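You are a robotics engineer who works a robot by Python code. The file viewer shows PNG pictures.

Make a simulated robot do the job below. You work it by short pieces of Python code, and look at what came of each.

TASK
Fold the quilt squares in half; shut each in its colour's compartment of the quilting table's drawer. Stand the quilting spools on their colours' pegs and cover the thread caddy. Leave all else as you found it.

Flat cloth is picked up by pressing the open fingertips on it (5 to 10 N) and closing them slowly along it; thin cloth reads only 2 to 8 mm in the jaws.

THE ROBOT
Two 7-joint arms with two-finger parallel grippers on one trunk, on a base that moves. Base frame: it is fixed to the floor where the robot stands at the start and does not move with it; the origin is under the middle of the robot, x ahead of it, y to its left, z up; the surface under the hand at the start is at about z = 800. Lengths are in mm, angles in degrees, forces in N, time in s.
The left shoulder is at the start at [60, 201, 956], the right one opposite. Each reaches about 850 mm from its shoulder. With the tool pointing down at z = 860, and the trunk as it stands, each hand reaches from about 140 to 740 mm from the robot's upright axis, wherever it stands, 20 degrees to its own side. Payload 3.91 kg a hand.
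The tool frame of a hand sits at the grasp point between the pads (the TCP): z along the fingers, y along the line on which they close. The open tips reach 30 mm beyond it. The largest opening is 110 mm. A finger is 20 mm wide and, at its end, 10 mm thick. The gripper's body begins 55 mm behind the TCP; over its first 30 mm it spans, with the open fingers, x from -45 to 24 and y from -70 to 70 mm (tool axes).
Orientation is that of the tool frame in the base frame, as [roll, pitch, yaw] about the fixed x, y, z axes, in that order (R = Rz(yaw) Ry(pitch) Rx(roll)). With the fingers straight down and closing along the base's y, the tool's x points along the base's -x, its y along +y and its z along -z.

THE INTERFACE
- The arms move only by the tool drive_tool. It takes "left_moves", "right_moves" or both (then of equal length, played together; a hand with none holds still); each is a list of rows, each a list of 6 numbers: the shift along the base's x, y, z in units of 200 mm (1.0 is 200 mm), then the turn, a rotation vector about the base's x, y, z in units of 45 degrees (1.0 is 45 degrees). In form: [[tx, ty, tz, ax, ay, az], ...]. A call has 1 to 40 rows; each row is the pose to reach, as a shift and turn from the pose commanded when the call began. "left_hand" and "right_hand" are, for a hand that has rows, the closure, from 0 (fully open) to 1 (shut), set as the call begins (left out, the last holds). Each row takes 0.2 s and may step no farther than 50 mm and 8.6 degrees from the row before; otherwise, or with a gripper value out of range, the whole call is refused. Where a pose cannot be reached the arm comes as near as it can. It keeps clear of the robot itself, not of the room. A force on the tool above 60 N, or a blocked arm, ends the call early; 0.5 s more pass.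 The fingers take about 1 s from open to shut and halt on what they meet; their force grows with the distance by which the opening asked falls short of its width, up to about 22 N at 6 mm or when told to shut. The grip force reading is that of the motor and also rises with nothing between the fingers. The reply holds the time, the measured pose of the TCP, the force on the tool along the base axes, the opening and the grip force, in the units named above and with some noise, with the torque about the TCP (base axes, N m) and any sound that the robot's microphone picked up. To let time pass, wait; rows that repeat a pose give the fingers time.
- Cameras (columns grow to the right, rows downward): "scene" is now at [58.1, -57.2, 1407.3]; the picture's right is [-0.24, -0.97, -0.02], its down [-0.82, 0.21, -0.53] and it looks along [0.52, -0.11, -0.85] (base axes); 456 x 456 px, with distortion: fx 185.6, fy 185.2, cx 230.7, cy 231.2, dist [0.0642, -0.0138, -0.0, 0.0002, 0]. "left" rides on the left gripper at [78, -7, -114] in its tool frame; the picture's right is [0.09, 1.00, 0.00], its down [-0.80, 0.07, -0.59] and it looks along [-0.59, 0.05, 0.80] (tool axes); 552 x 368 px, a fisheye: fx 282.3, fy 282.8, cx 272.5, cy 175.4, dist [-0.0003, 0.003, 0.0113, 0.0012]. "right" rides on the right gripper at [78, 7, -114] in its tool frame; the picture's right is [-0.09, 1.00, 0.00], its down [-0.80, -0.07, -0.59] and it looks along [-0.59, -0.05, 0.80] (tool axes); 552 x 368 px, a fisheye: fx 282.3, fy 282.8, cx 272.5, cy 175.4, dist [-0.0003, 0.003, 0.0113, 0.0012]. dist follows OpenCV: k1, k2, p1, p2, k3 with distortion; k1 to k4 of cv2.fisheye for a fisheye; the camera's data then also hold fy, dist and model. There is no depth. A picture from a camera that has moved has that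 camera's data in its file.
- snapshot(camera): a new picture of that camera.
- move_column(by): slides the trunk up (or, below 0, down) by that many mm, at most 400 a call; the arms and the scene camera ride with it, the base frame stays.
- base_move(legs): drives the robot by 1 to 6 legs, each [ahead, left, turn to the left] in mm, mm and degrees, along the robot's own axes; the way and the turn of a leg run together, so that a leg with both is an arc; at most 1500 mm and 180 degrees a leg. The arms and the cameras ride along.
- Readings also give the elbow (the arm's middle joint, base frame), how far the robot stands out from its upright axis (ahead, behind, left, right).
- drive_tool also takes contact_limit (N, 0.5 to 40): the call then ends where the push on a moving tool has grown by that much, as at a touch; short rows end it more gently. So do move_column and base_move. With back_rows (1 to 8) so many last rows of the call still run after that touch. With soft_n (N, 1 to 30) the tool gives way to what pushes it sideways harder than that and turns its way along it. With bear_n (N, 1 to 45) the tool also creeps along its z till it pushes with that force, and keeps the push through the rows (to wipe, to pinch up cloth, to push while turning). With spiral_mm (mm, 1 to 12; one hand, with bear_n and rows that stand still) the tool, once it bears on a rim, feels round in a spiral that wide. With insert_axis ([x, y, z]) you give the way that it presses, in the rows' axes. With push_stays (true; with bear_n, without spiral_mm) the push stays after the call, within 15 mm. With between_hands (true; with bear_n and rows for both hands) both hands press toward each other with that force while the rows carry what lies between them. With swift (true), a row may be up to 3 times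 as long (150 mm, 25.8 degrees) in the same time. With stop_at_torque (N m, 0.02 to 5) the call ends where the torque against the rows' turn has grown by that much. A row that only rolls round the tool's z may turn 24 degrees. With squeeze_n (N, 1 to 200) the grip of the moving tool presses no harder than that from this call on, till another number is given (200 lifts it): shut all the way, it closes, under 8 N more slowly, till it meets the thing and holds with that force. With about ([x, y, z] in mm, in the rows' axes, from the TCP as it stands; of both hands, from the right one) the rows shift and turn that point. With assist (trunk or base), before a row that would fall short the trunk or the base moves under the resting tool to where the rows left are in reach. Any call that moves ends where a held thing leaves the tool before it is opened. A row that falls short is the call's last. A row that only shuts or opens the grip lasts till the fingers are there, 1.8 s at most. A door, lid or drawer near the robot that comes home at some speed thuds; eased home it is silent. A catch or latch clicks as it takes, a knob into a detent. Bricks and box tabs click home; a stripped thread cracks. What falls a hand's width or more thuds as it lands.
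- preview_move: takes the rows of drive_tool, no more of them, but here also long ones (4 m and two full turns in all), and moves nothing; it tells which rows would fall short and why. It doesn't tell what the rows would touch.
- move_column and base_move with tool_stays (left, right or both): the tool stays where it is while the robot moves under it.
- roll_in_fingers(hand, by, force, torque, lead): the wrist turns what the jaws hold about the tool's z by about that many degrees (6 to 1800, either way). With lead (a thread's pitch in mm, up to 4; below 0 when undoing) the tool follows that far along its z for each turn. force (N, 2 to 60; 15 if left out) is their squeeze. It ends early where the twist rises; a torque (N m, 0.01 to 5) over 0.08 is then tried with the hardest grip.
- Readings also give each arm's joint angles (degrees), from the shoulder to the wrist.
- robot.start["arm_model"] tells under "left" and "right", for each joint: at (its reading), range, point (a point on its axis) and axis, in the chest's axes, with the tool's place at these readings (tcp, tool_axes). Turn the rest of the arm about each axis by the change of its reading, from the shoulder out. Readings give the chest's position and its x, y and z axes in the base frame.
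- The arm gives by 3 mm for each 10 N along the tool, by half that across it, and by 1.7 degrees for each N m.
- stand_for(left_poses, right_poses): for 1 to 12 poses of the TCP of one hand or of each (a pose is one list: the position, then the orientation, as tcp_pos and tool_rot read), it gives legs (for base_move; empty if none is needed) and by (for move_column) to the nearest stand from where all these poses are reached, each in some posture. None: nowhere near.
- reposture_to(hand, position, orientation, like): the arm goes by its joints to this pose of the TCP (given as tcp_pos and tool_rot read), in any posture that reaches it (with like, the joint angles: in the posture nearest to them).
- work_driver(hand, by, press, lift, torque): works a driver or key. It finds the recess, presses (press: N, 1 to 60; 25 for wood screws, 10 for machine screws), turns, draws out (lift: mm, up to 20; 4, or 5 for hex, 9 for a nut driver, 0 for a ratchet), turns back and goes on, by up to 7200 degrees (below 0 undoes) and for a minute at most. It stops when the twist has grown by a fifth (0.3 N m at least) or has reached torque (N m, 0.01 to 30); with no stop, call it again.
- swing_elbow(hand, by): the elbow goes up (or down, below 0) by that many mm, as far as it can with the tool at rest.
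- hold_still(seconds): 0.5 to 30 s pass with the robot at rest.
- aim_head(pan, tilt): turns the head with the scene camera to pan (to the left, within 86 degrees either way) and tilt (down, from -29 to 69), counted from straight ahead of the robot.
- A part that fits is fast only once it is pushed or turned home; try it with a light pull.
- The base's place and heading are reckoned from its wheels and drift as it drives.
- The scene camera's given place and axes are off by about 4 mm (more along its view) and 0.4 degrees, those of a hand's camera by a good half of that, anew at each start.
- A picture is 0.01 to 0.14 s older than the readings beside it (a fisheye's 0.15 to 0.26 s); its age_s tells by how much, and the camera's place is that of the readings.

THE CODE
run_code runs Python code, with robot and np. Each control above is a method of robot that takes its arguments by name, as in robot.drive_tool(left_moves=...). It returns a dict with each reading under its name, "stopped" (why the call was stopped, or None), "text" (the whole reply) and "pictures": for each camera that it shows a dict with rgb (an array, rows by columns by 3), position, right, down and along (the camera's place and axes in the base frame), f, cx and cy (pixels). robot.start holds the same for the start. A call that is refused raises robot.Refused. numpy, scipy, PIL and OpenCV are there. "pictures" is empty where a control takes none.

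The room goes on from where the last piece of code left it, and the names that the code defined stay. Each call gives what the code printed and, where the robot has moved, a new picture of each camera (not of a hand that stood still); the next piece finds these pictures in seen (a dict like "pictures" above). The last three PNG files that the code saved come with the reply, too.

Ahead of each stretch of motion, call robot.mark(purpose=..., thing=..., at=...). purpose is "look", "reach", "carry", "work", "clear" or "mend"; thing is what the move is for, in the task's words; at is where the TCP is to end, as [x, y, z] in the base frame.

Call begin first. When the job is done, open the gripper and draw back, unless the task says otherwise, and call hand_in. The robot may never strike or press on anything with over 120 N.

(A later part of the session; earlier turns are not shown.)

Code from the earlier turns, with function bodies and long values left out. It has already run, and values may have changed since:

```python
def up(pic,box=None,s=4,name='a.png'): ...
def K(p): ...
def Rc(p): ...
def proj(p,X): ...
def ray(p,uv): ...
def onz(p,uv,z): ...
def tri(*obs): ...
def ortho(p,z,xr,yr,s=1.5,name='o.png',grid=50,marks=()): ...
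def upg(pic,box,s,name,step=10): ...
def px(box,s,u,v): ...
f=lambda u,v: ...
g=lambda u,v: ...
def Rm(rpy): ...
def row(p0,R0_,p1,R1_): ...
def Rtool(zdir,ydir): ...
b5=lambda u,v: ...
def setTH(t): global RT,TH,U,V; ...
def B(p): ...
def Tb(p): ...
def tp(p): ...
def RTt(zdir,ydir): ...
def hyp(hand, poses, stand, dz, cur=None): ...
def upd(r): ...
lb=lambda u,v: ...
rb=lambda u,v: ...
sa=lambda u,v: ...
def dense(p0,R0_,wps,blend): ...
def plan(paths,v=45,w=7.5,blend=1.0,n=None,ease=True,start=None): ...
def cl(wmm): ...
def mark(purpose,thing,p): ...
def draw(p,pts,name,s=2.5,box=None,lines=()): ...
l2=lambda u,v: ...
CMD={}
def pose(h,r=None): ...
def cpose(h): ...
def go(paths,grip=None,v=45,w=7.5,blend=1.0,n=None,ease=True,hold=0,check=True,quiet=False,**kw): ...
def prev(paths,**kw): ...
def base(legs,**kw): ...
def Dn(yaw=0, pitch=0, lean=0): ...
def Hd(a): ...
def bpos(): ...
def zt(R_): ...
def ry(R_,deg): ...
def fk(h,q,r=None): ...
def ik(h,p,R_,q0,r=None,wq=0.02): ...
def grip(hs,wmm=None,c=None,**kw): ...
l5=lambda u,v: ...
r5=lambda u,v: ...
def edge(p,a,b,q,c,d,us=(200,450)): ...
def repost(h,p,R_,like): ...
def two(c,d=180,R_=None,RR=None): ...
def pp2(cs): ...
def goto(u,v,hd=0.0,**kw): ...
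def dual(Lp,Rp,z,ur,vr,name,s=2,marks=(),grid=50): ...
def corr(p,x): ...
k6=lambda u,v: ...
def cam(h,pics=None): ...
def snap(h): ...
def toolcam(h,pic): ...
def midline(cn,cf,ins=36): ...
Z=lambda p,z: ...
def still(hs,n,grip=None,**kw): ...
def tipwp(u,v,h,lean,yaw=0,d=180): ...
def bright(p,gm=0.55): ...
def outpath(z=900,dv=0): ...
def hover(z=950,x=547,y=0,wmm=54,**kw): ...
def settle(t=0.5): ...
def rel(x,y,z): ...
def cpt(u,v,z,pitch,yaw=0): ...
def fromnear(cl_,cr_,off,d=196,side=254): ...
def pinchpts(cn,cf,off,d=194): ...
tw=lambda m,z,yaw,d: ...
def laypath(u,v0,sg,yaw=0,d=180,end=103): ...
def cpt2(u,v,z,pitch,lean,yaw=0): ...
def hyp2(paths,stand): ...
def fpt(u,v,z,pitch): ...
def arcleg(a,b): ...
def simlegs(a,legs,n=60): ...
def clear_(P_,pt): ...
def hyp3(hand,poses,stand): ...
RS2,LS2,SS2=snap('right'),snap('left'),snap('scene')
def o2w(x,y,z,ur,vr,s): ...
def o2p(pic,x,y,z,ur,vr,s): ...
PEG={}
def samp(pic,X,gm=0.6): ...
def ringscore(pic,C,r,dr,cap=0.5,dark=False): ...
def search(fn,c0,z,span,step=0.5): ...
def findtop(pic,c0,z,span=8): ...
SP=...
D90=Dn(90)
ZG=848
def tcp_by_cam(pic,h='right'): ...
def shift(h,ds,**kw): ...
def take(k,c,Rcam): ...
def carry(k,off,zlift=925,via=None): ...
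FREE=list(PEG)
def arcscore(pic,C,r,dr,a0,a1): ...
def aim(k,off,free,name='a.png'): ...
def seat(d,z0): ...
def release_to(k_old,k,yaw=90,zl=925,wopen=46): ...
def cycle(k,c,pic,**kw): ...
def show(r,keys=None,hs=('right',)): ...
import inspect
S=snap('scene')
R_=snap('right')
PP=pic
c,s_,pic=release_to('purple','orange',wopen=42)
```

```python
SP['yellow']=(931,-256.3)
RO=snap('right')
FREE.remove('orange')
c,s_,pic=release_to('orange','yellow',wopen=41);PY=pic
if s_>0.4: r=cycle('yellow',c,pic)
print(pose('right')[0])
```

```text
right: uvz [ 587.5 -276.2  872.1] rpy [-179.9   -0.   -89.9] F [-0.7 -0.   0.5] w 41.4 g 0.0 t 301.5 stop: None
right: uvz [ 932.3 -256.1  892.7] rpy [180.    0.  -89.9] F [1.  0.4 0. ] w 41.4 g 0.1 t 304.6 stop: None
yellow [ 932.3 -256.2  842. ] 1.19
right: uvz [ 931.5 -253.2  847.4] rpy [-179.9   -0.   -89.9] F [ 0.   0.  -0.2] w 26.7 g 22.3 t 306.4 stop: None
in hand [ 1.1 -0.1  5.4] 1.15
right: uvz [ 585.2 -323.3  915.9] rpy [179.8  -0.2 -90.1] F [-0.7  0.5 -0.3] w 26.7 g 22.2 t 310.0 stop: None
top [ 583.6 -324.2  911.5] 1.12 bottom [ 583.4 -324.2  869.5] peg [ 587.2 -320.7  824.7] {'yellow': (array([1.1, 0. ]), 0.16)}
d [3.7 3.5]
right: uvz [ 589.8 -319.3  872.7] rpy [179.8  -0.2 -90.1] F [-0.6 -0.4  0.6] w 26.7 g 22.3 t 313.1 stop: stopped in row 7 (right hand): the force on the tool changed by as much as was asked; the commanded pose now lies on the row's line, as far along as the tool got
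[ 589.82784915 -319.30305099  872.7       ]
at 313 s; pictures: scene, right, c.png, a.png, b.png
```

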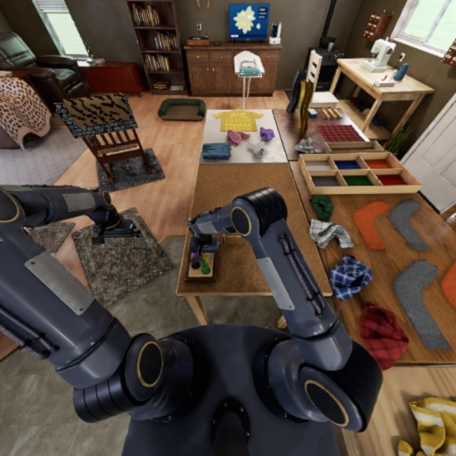

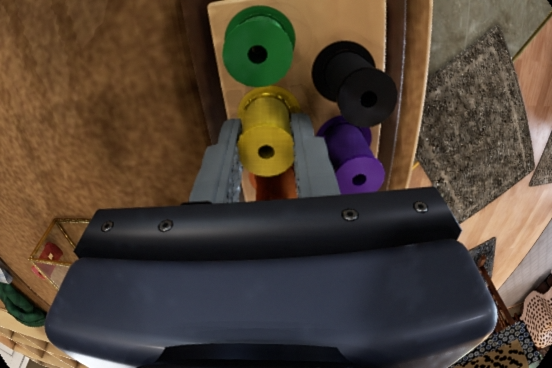

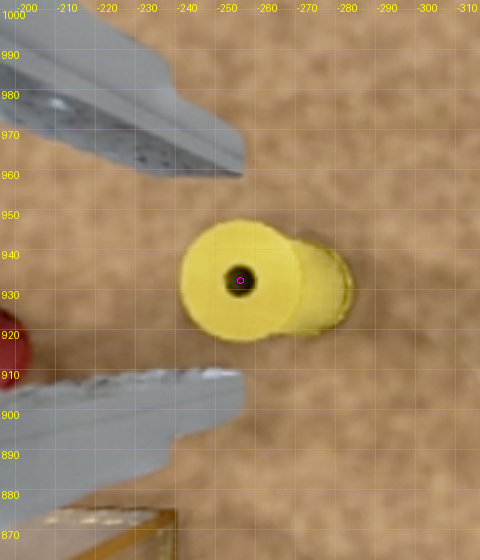

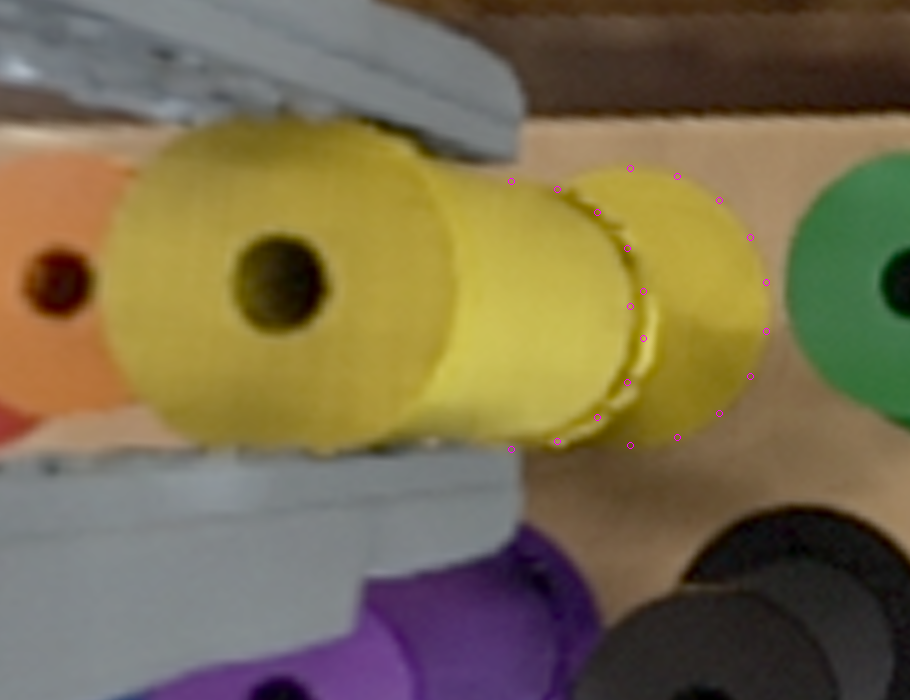

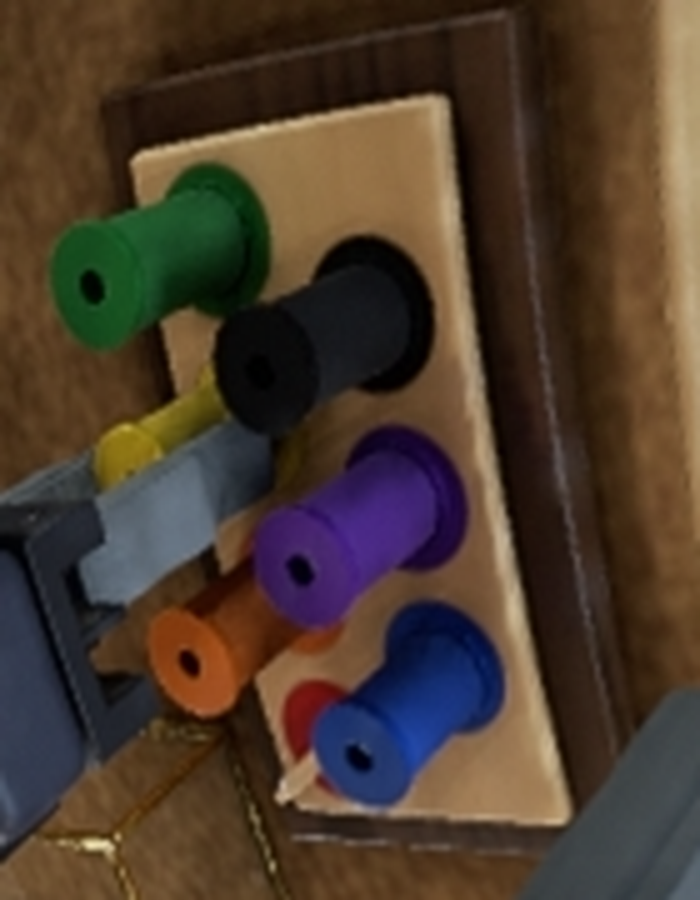

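```python
RY=snap('right');LY=snap('left')
for nm,P in (('RS2',RS2),('R_',R_),('RO',RO),('PY',PY),('LY',LY),('SS2',SS2)): print(nm,np.round(P['position'],1))
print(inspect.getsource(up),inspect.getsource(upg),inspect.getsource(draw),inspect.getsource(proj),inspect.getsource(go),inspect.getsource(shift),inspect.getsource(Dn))
up(bright(RS2,.7),(0,0,552,368),2,'a.png');up(bright(PY,.7),(0,0,552,368),2,'b.png');up(bright(SS2,.8),(170,190,330,300),7,'c.png')
```

```text
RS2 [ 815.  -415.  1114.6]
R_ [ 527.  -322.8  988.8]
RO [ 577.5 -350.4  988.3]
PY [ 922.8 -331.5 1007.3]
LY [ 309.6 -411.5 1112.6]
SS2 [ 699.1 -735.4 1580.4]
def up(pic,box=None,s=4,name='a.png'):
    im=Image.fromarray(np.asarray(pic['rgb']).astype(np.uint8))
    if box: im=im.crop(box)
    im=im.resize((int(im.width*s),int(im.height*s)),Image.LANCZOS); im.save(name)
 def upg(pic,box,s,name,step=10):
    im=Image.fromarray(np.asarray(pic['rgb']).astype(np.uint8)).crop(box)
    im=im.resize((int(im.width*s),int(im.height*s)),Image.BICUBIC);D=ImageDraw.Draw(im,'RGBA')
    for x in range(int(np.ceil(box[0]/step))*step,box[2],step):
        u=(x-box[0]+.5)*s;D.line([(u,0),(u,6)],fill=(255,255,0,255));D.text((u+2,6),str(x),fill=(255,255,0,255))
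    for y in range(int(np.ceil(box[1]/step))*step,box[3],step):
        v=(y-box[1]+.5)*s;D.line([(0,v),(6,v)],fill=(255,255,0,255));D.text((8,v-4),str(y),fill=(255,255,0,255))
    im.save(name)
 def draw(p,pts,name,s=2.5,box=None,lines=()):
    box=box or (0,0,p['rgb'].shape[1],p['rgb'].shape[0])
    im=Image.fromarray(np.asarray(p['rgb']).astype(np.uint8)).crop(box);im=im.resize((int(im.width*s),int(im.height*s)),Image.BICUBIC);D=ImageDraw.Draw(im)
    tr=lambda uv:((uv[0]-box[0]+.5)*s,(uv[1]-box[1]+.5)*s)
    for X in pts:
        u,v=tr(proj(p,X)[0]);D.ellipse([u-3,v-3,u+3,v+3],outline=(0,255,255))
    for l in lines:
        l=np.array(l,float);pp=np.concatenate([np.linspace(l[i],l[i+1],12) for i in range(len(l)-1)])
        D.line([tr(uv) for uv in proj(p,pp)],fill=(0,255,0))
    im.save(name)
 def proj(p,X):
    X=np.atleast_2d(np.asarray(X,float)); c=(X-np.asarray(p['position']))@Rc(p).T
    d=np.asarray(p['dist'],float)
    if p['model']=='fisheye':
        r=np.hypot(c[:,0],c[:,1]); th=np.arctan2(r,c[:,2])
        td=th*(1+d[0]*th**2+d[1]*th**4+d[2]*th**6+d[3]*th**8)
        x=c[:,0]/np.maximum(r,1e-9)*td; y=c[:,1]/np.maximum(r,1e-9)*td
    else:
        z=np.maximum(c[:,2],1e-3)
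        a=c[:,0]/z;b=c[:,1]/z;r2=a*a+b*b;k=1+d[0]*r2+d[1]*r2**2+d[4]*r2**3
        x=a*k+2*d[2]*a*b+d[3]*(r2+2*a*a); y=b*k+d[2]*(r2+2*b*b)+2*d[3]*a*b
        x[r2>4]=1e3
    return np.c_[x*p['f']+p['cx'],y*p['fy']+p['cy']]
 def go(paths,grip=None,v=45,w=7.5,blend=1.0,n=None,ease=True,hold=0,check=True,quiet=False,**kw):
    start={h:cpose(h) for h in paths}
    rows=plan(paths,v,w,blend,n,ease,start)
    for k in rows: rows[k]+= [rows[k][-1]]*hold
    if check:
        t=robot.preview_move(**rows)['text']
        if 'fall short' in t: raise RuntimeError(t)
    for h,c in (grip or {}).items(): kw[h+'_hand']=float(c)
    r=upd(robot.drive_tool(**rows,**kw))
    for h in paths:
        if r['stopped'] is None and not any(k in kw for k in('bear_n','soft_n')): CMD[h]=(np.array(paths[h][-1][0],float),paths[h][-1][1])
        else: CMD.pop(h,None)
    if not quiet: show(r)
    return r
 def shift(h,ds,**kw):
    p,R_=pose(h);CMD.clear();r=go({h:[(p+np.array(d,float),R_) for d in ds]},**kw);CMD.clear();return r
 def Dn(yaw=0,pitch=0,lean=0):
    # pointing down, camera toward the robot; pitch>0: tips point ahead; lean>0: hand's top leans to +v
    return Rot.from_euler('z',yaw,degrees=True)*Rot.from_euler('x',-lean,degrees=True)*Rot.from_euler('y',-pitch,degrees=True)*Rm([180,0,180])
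at 313 s; pictures: a.png, b.png, c.png
```

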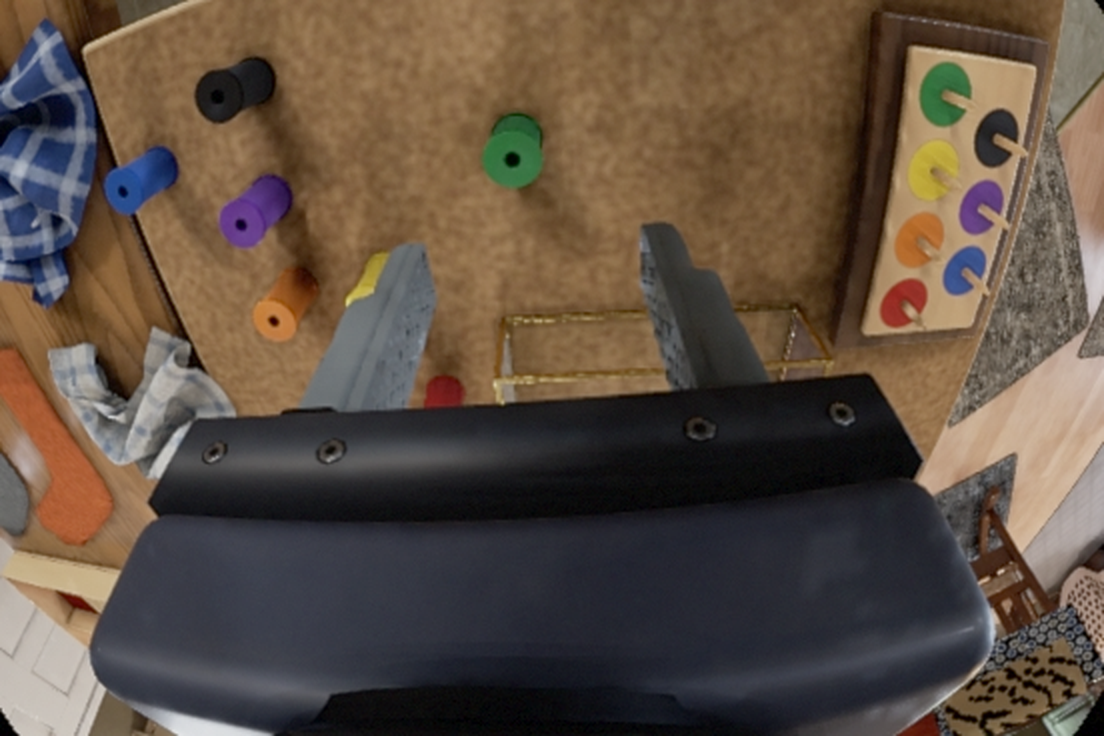

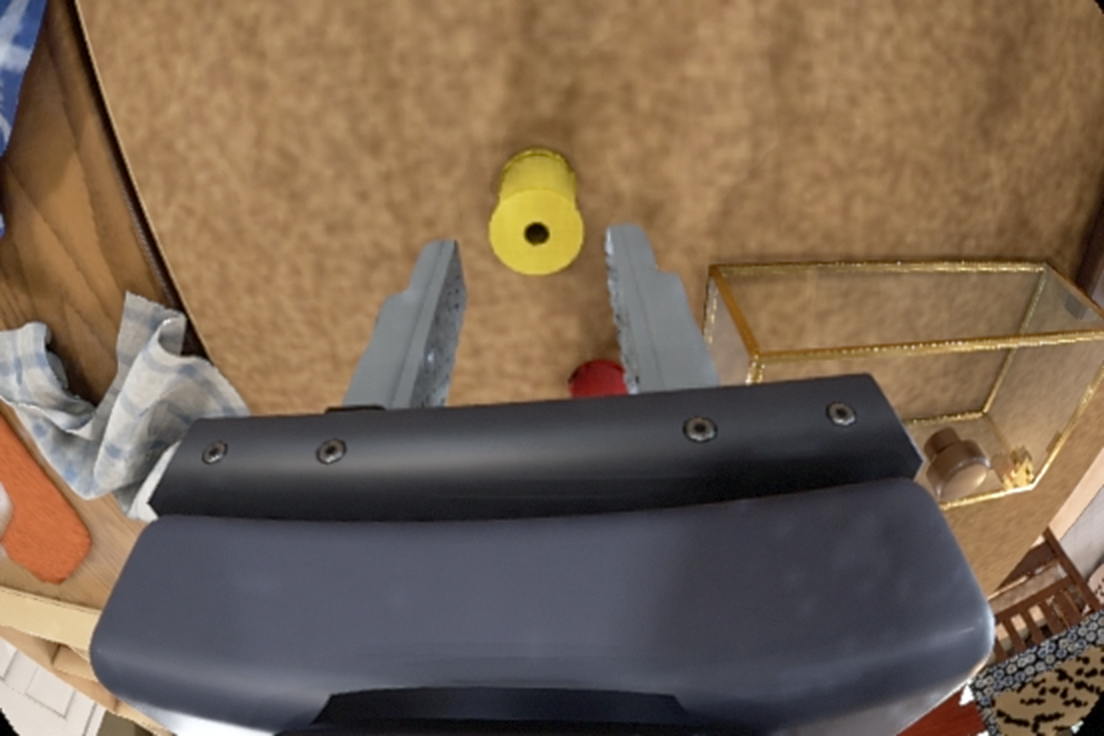

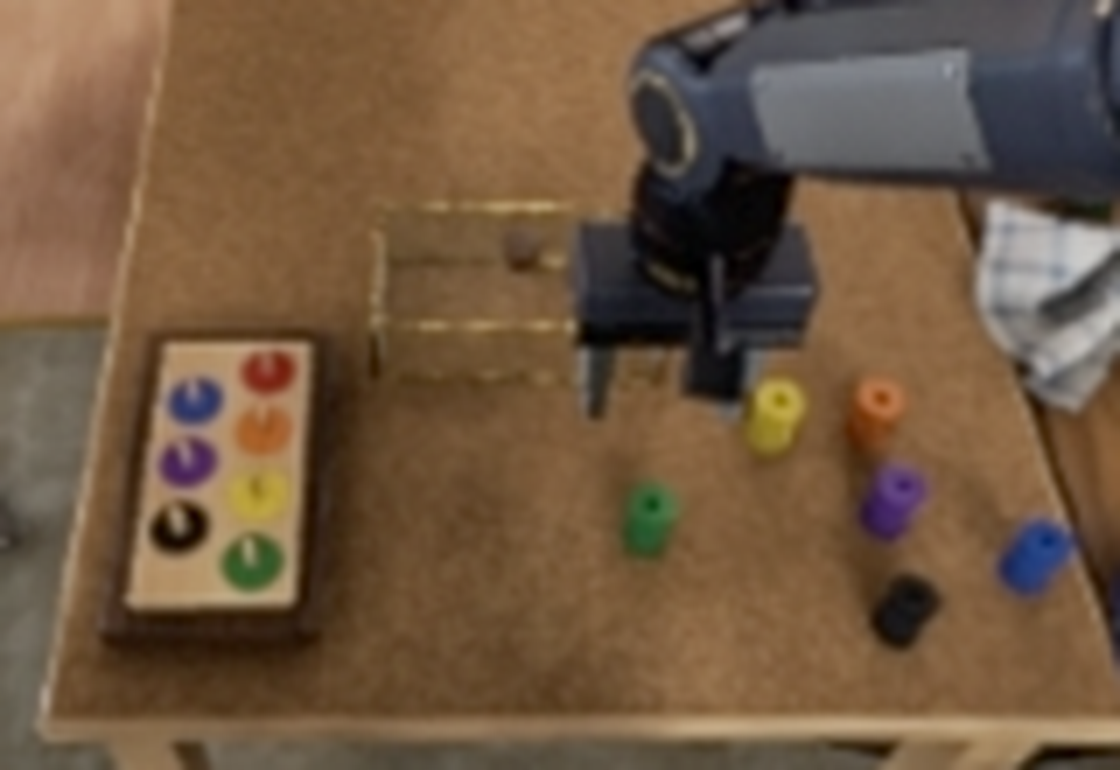

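```python
h=lambda x,y:((x+.5)/2-.5,(y+.5)/2-.5)
print('b1',tri((RS2,h(503,318)),(PY,h(712,266)),(R_,h(5,353))))
print('b2',tri((RS2,h(798,304)),(PY,h(1046,264)),(R_,h(265,324))))
print('t1',tri((RS2,h(497,380)),(PY,h(755,358))))
print('t2',tri((RS2,h(832,362)),(R_,h(205,425))))
print('knob',tri((PY,h(960,475)),(R_,h(80,540))))
print('far b',onz(PY,h(985,412),800))
upg(bright(PY,.7),(340,110,552,280),5,'a.png');upg(bright(R_,.6),(0,140,180,310),5,'b.png');upg(bright(RS2,.7),(230,130,440,220),5,'c.png')
```

```text
b1 (array([ 861.3, -215.4,  800.9]), [array([-0.2,  0. ]), array([0.3, 1.5]), array([-0.1, -1. ])])
b2 (array([ 658.4, -211.7,  801.4]), [array([-0.6,  0.5]), array([0.6, 0.5]), array([ 0.3, -1.4])])
t1 (array([ 861.1, -212.8,  861.3]), [array([-0.1, -0.7]), array([0.1, 1.2])])
t2 (array([ 658. , -210.3,  864.8]), [array([-0.,  0.]), array([0., 0.])])
knob (array([ 761.1, -158.8,  885.4]), [array([0.1, 0.7]), array([ 0. , -0.6])])
far b [[ 657.52889267 -102.74697823  800.        ]]
at 313 s; pictures: a.png, b.png, c.png
```

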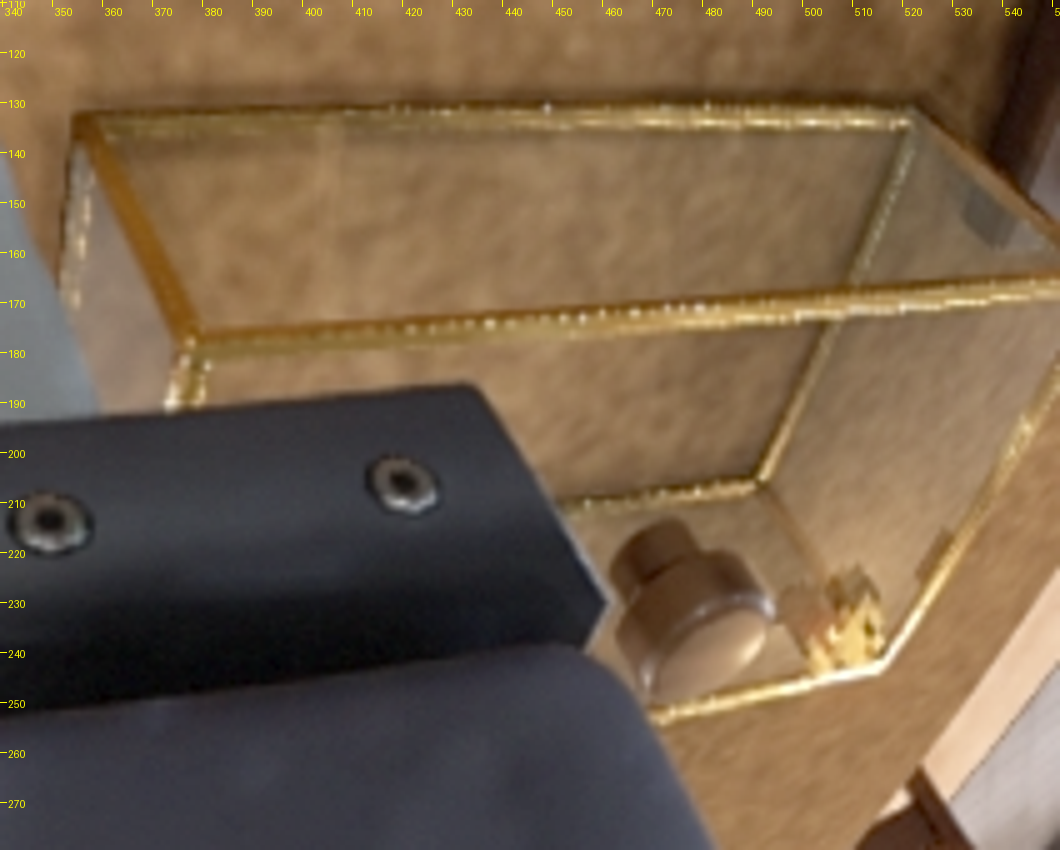

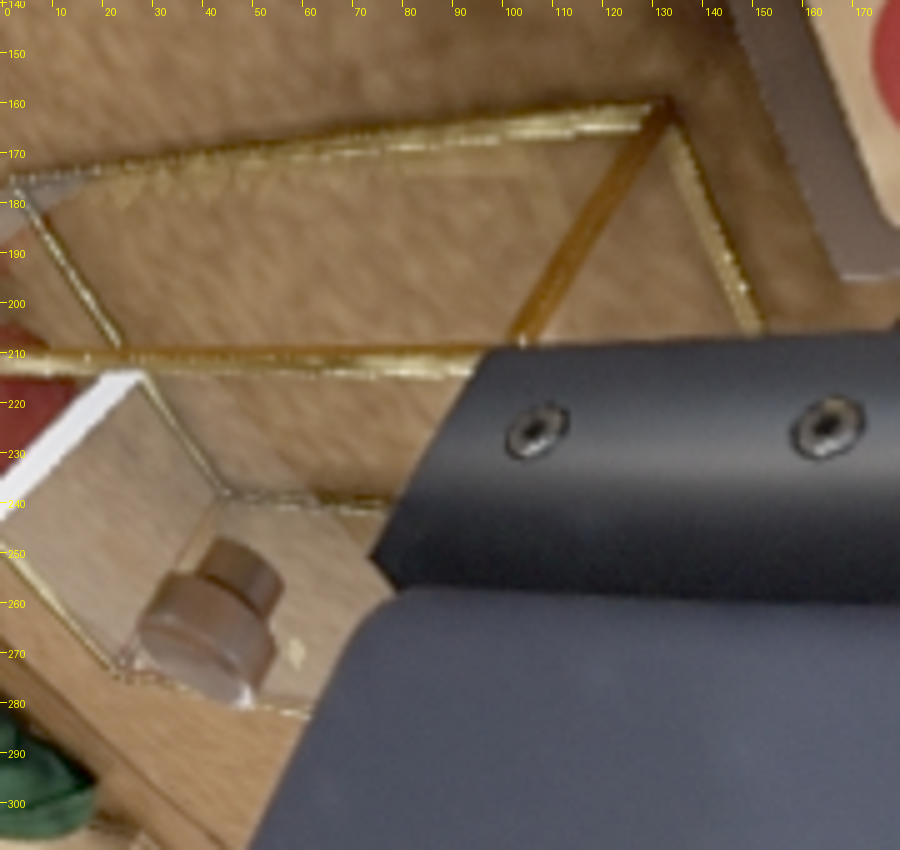

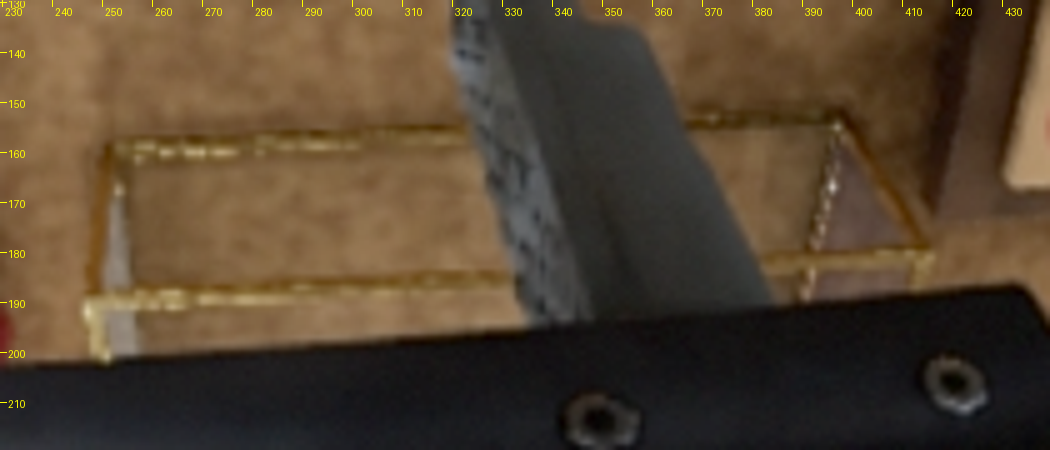

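```python
FREE.remove('yellow')
mark('clear','yellow quilting spool',Z(pose('right')[0],925))
r=grip('right',40);CMD.clear();assert r['stopped'] is None
p,_=pose('right');tgt=Z(SP['red'],0)
mark('reach','red quilting spool',Z(tgt,ZG))
r=go({'right':[(Z(p,928),D90),(np.array([905,-157,932.]),D90),(Z(tgt,892),D90)]},v=42,blend=0.8,hold=2);CMD.clear()
pic=PR=snap('right');c,s_=findtop(pic,SP['red'],842);print(c.round(1),round(s_,2))
ortho(bright(pic,.6),842,(c[0]-70,c[0]+70),(c[1]-60,c[1]+60),4,'c.png',10,marks=[c])
up(bright(pic,.7),(0,0,552,368),2,'a.png')
```

```text
right: uvz [ 590.  -319.5  872.9] rpy [179.9  -0.2 -90.1] F [ 0.6 -0.2 -0.2] w 39.6 g 0.0 t 313.8 stop: None
right: uvz [ 913.  -152.8  892.1] rpy [179.8  -0.2 -90.1] F [0.8 0.1 0.4] w 39.6 g 0.0 t 317.2 stop: None
[ 911.7 -154.9  842. ] 0.94
at 317 s; pictures: scene, right, c.png, a.png
```

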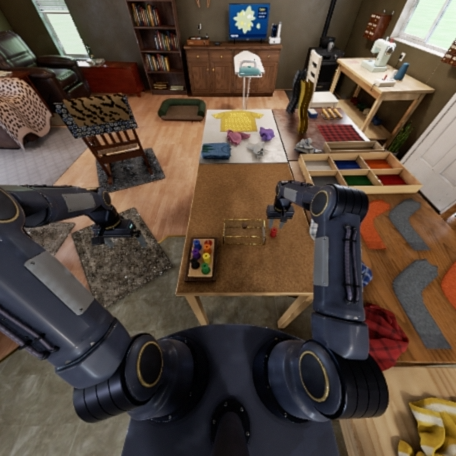

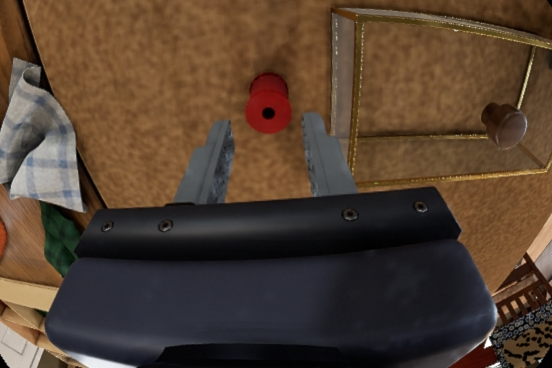

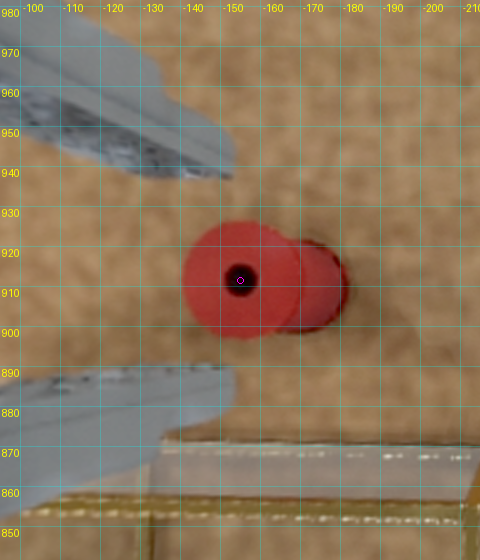

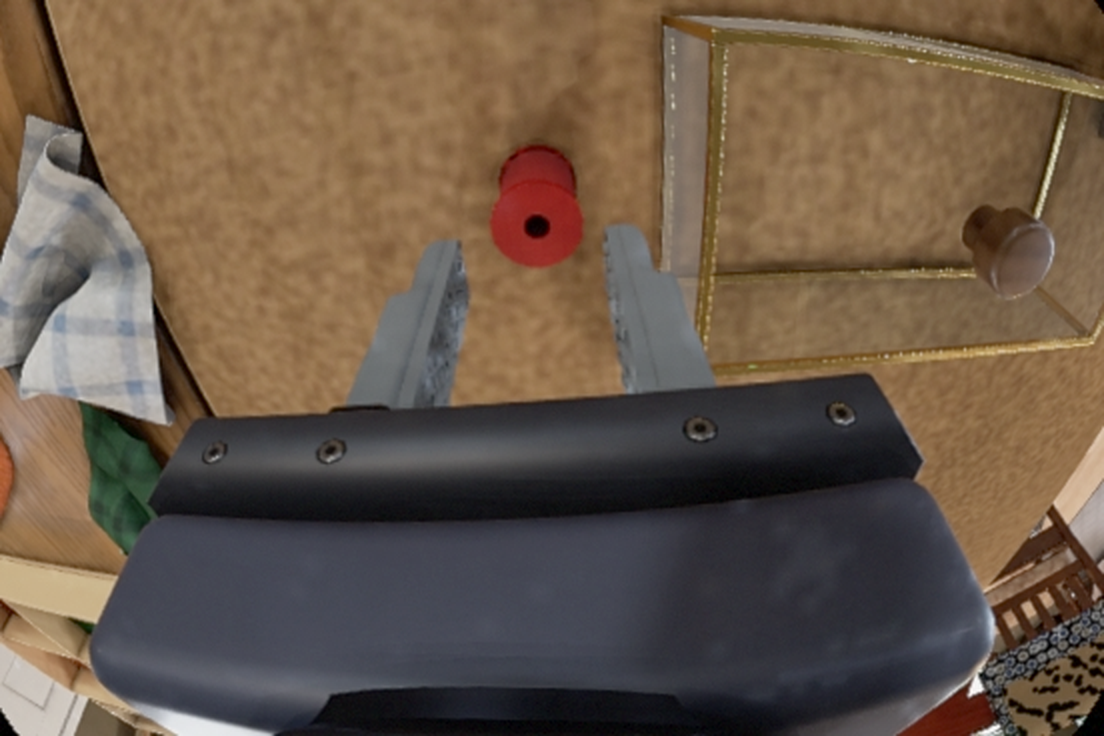

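```python
SC=snap('scene');LC=snap('left')
off=take('red',c,pic)
p,_=pose('right');tgt=np.array([PEG['red'][0]+1,PEG['red'][1],0])-Z(D90.apply(off),0)
mark('carry','red quilting spool',Z(tgt,874));CMD.clear()
r=go({'right':[(Z(p,925),D90),(np.array([850,-195,942.]),D90),(np.array([625,-222,938.]),D90),(Z(tgt,916),D90)]},v=40,blend=0.7,hold=2);CMD.clear()
assert r['stopped'] is None and r['right_width']>25
PRP=snap('right')
pg,bot,top=aim('red',off,FREE);d=(pg-bot)[:2];print('d',d.round(1))
assert np.abs(d).max()<5
r=seat(d+[-0.3,0.5],0)
up(snap('left'),(0,0,140,220),5,'b.png')
```

```text
right: uvz [ 908.7 -154.2  846.2] rpy [179.9  -0.3 -90.1] F [ 1.4 -0.8  0.9] w 27.2 g 21.8 t 319.2 stop: None
in hand [-0.4 -0.2  5.1] 1.05
right: uvz [ 587.8 -224.   917.9] rpy [-180.     0.5  -90.1] F [ 0.1  0.  -0.4] w 27.2 g 22.0 t 322.9 stop: None
top [ 587.2 -223.3  913.6] 0.97 bottom [ 587.1 -222.9  871.6] peg [ 586.5 -225.   824.7] {'red': (array([ 1.2, -0.8]), 0.5)}
d [-0.6 -2.1]
right: uvz [ 585.9 -224.2  873.3] rpy [179.9   0.5 -90.1] F [-0.5  0.9  2.5] w 27.1 g 22.0 t 325.6 stop: None
at 326 s; pictures: scene, right, a.png, b.png
```

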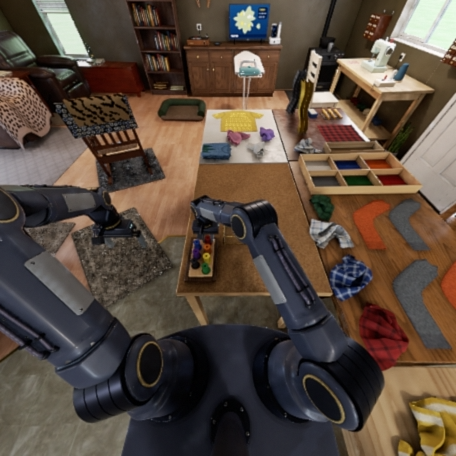

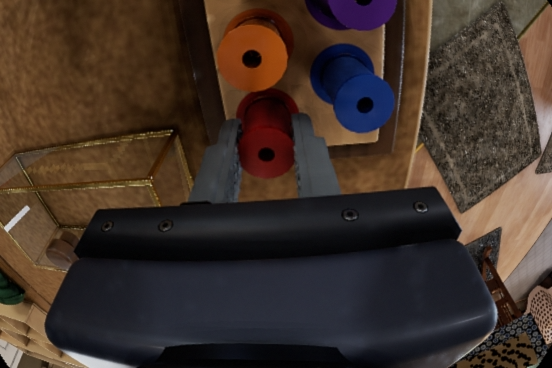

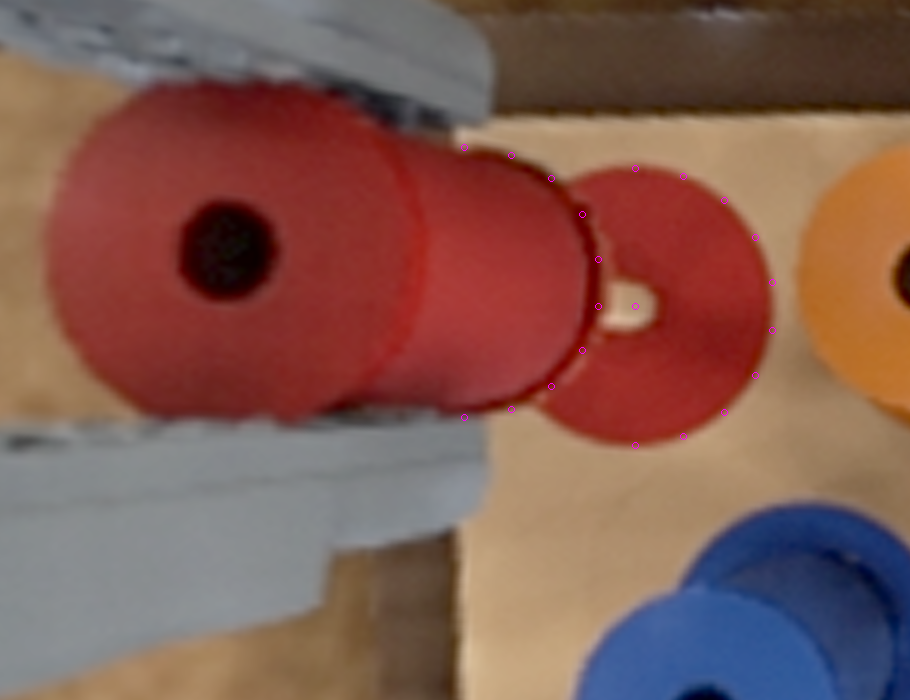

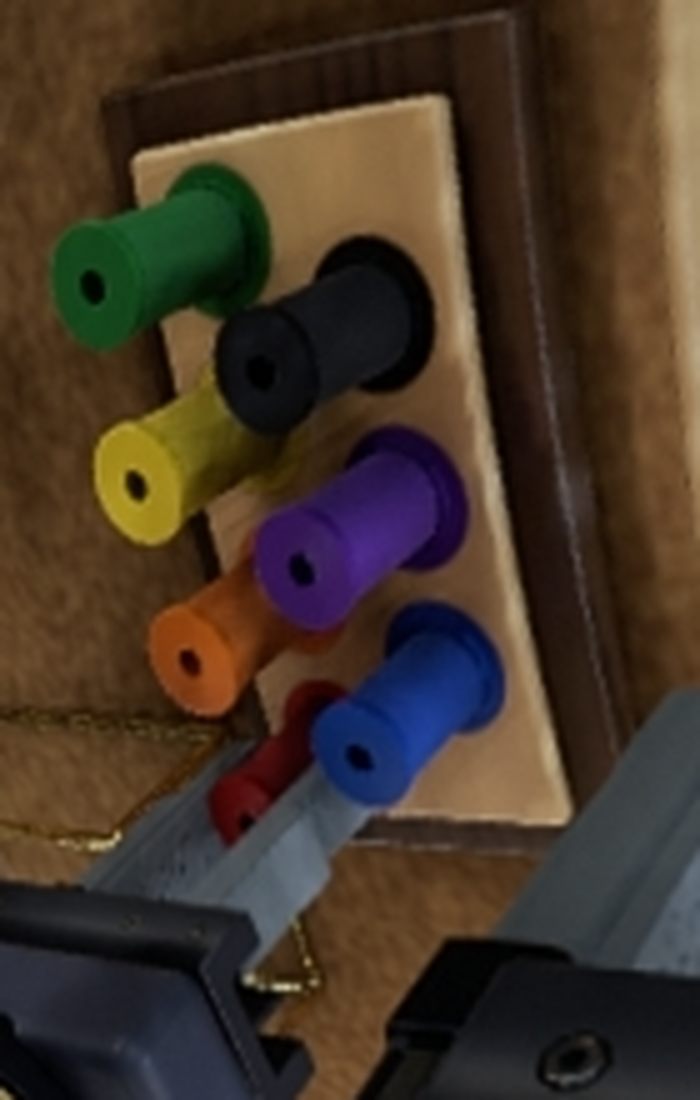

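```python
RR=snap('right')
ortho(bright(RS2,.7),824.7,(480,650),(-430,-160),5,'a.png',10)
ortho(bright(LC,.7),824.7,(480,650),(-430,-160),5,'b.png',10)
ortho(bright(PR,.7),864,(640,880),(-235,-85),5,'c.png',10)
```

```text
at 326 s; pictures: a.png, b.png, c.png
```

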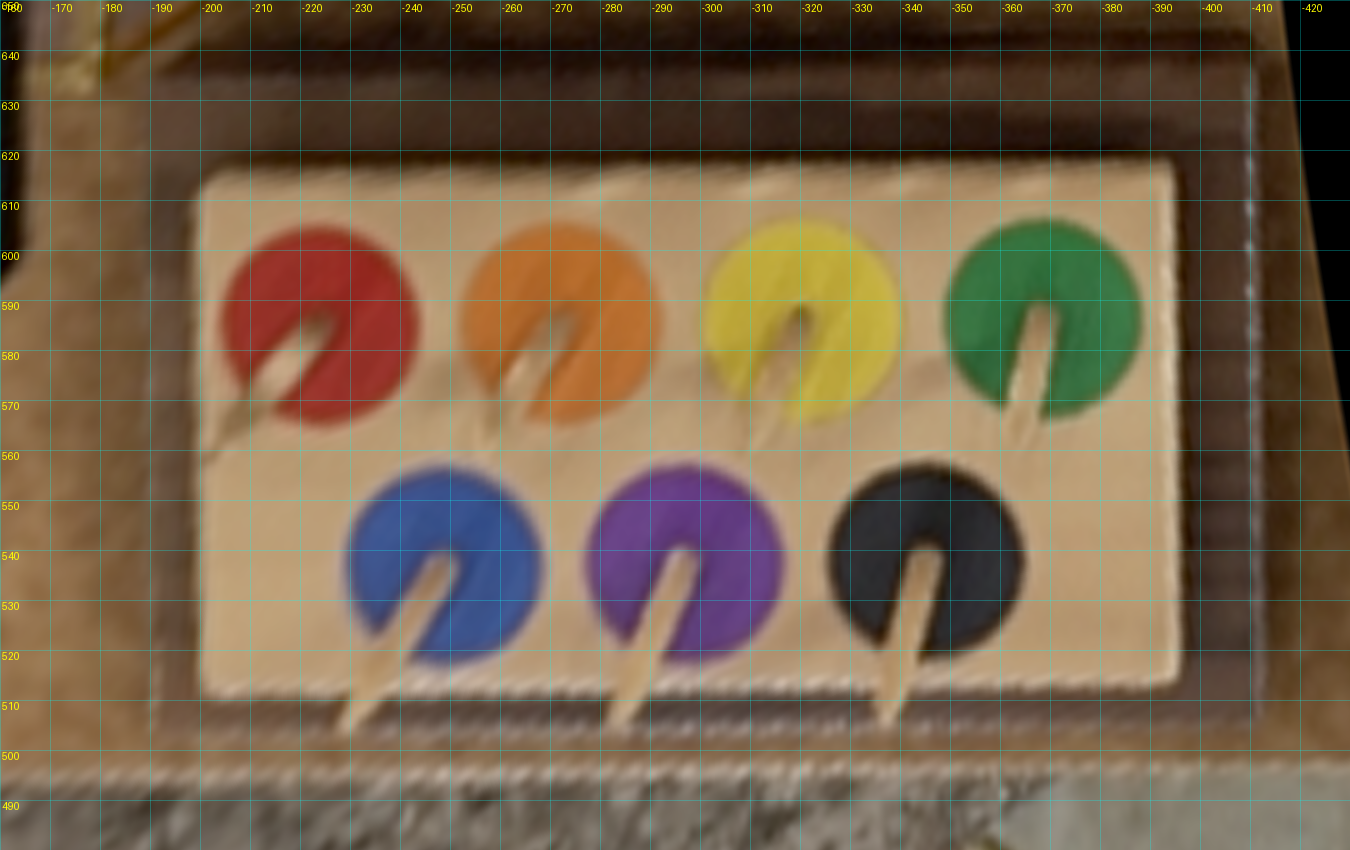

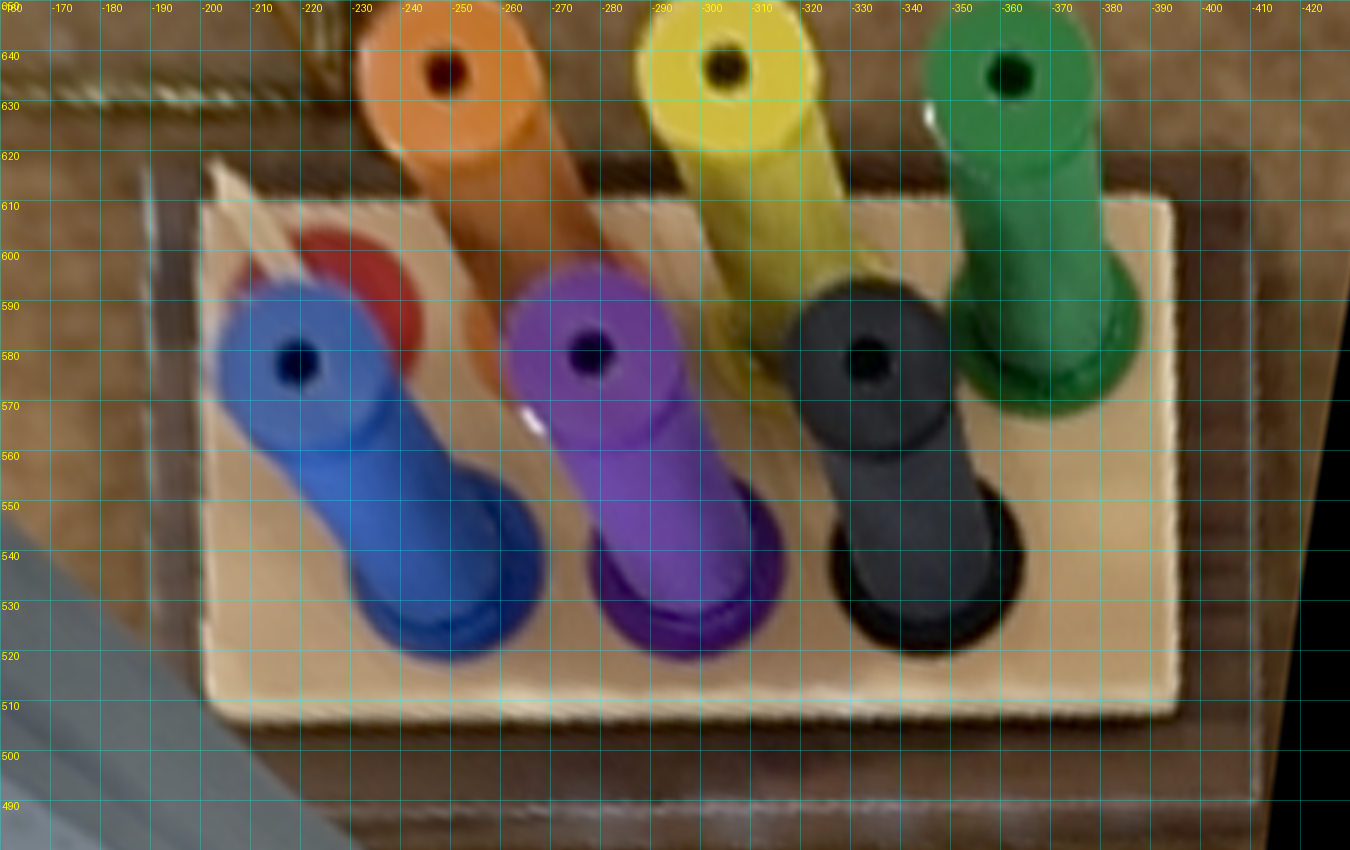

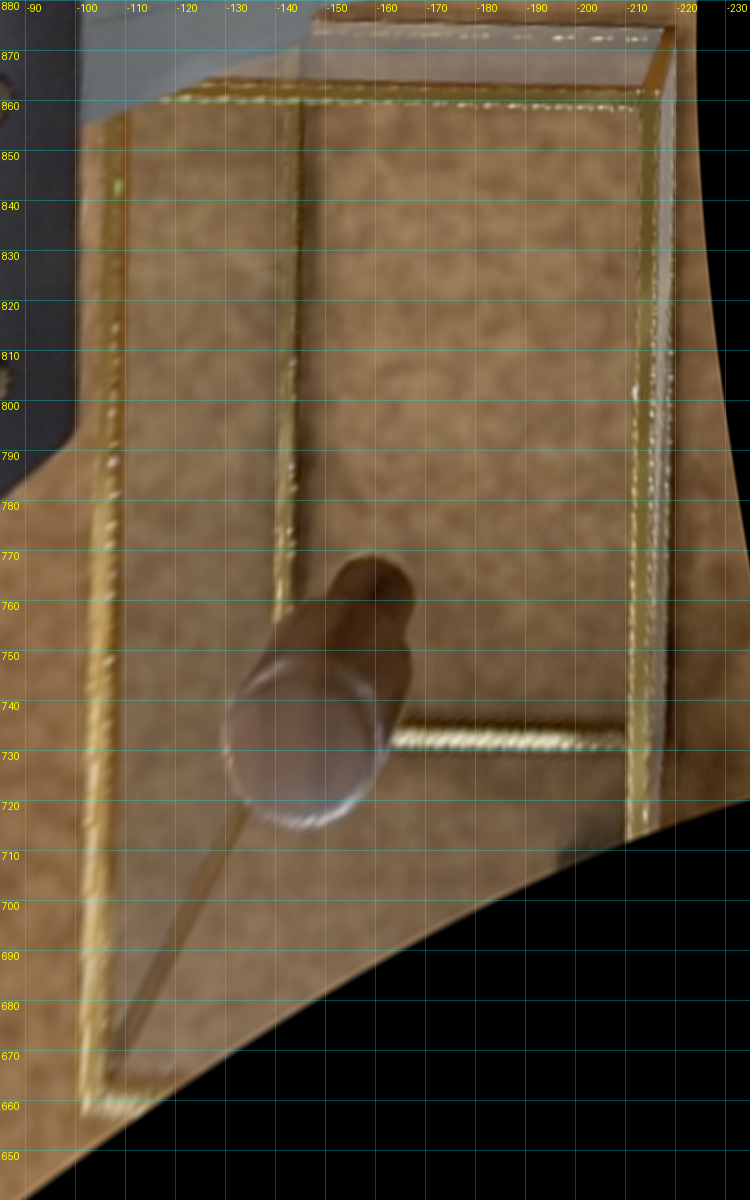

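```python
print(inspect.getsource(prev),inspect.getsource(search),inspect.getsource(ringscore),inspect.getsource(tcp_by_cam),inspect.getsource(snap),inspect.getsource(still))
print(r['right_joints'] if 'right_joints' in r else [k for k in r if 'right' in k])
for j in robot.start['arm_model']['right'] if isinstance(robot.start['arm_model']['right'],list) else robot.start['arm_model']['right'].items(): print(j)
p,_=pose('right')
for y in (0.5,180.5):
    ym=(89+y)/2
    CMD.clear()
    print(y,prev({'right':[(Z(p,930),D90),(np.array([760,-159,935.]),Dn(89)),(np.array([760,-159,899.]),Dn(89)),(np.array([760,-159,985.]),Dn(89)),(np.array([660,-228,990.]),Dn(ym)),(np.array([561,-297,990.]),Dn(y)),(np.array([561,-297,915.]),Dn(y))]}))
```

```text
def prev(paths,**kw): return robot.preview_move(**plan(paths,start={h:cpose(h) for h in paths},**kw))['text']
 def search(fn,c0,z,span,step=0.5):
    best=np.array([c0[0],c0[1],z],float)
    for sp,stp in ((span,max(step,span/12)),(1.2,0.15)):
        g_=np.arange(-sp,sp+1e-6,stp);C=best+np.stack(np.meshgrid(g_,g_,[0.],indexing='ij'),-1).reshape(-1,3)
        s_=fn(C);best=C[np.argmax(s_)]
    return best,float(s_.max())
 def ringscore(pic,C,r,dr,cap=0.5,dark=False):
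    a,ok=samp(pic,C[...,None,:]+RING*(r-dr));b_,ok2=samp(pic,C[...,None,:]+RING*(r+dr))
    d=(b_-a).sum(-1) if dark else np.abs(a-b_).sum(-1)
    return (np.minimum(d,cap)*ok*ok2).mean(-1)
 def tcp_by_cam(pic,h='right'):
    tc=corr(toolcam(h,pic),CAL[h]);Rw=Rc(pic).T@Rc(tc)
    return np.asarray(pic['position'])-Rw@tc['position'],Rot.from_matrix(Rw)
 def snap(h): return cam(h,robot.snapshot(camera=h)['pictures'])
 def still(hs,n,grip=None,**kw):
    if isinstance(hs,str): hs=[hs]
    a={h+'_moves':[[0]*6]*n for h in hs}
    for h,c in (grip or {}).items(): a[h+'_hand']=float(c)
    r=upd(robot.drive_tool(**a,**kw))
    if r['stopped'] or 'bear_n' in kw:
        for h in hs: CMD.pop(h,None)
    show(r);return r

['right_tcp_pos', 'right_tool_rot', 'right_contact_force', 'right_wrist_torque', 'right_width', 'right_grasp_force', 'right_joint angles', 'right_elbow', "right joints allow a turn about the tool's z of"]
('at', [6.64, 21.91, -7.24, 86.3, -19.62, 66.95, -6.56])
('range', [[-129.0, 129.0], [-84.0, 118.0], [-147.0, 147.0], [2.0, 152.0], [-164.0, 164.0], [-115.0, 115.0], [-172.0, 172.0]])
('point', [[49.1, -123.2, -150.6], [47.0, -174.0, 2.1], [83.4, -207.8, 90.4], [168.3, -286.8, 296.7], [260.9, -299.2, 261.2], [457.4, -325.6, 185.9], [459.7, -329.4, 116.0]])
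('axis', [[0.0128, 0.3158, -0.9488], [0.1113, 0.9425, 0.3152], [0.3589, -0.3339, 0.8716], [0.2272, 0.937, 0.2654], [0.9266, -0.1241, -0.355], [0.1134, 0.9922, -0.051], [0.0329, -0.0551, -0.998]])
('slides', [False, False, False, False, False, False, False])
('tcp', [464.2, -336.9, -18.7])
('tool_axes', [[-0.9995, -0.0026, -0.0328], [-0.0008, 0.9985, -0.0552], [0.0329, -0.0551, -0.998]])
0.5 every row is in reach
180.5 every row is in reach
at 326 s; pictures: scene
```

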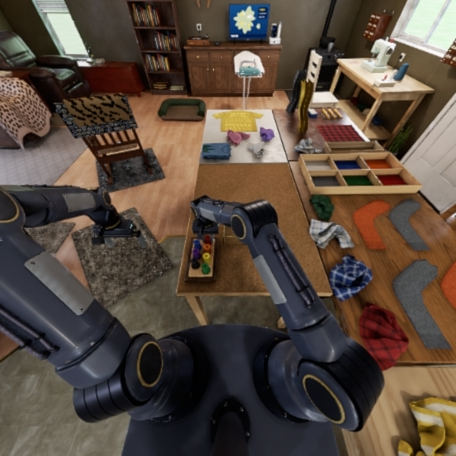

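```python
FREE.remove('red')
mark('clear','red quilting spool',Z(pose('right')[0],925))
r=grip('right',42);CMD.clear();assert r['stopped'] is None
p,_=pose('right');K=np.array([760.5,-159.3,0]);RK=Dn(89)
mark('reach','thread caddy cover (knob)',Z(K,899))
r=go({'right':[(Z(p,932),D90),(Z(0.15*p+0.85*K,944),RK),(Z(K,932),RK)]},v=38,blend=0.8,hold=2);CMD.clear()
PK=snap('right');LK=snap('left')
up(bright(PK,.7),(0,0,552,368),2,'a.png')
ortho(bright(PK,.7),864,(640,880),(-235,-85),5,'b.png',10)
ortho(bright(PK,.7),800,(640,880),(-235,-85),5,'c.png',10)
print(tcp_by_cam(PK)[0])
```

```text
right: uvz [ 585.4 -226.5  871.5] rpy [180.    0.3 -90.1] F [-0.4 -0.1  0.7] w 41.9 g 0.1 t 326.4 stop: None
right: uvz [ 761.9 -158.   931.9] rpy [179.9   0.2 -90.9] F [-0.9  0.5 -0.6] w 41.9 g 0.1 t 328.5 stop: None
[ 760.99246359 -158.23765815  932.26228819]
at 329 s; pictures: scene, right, a.png, b.png, c.png
```

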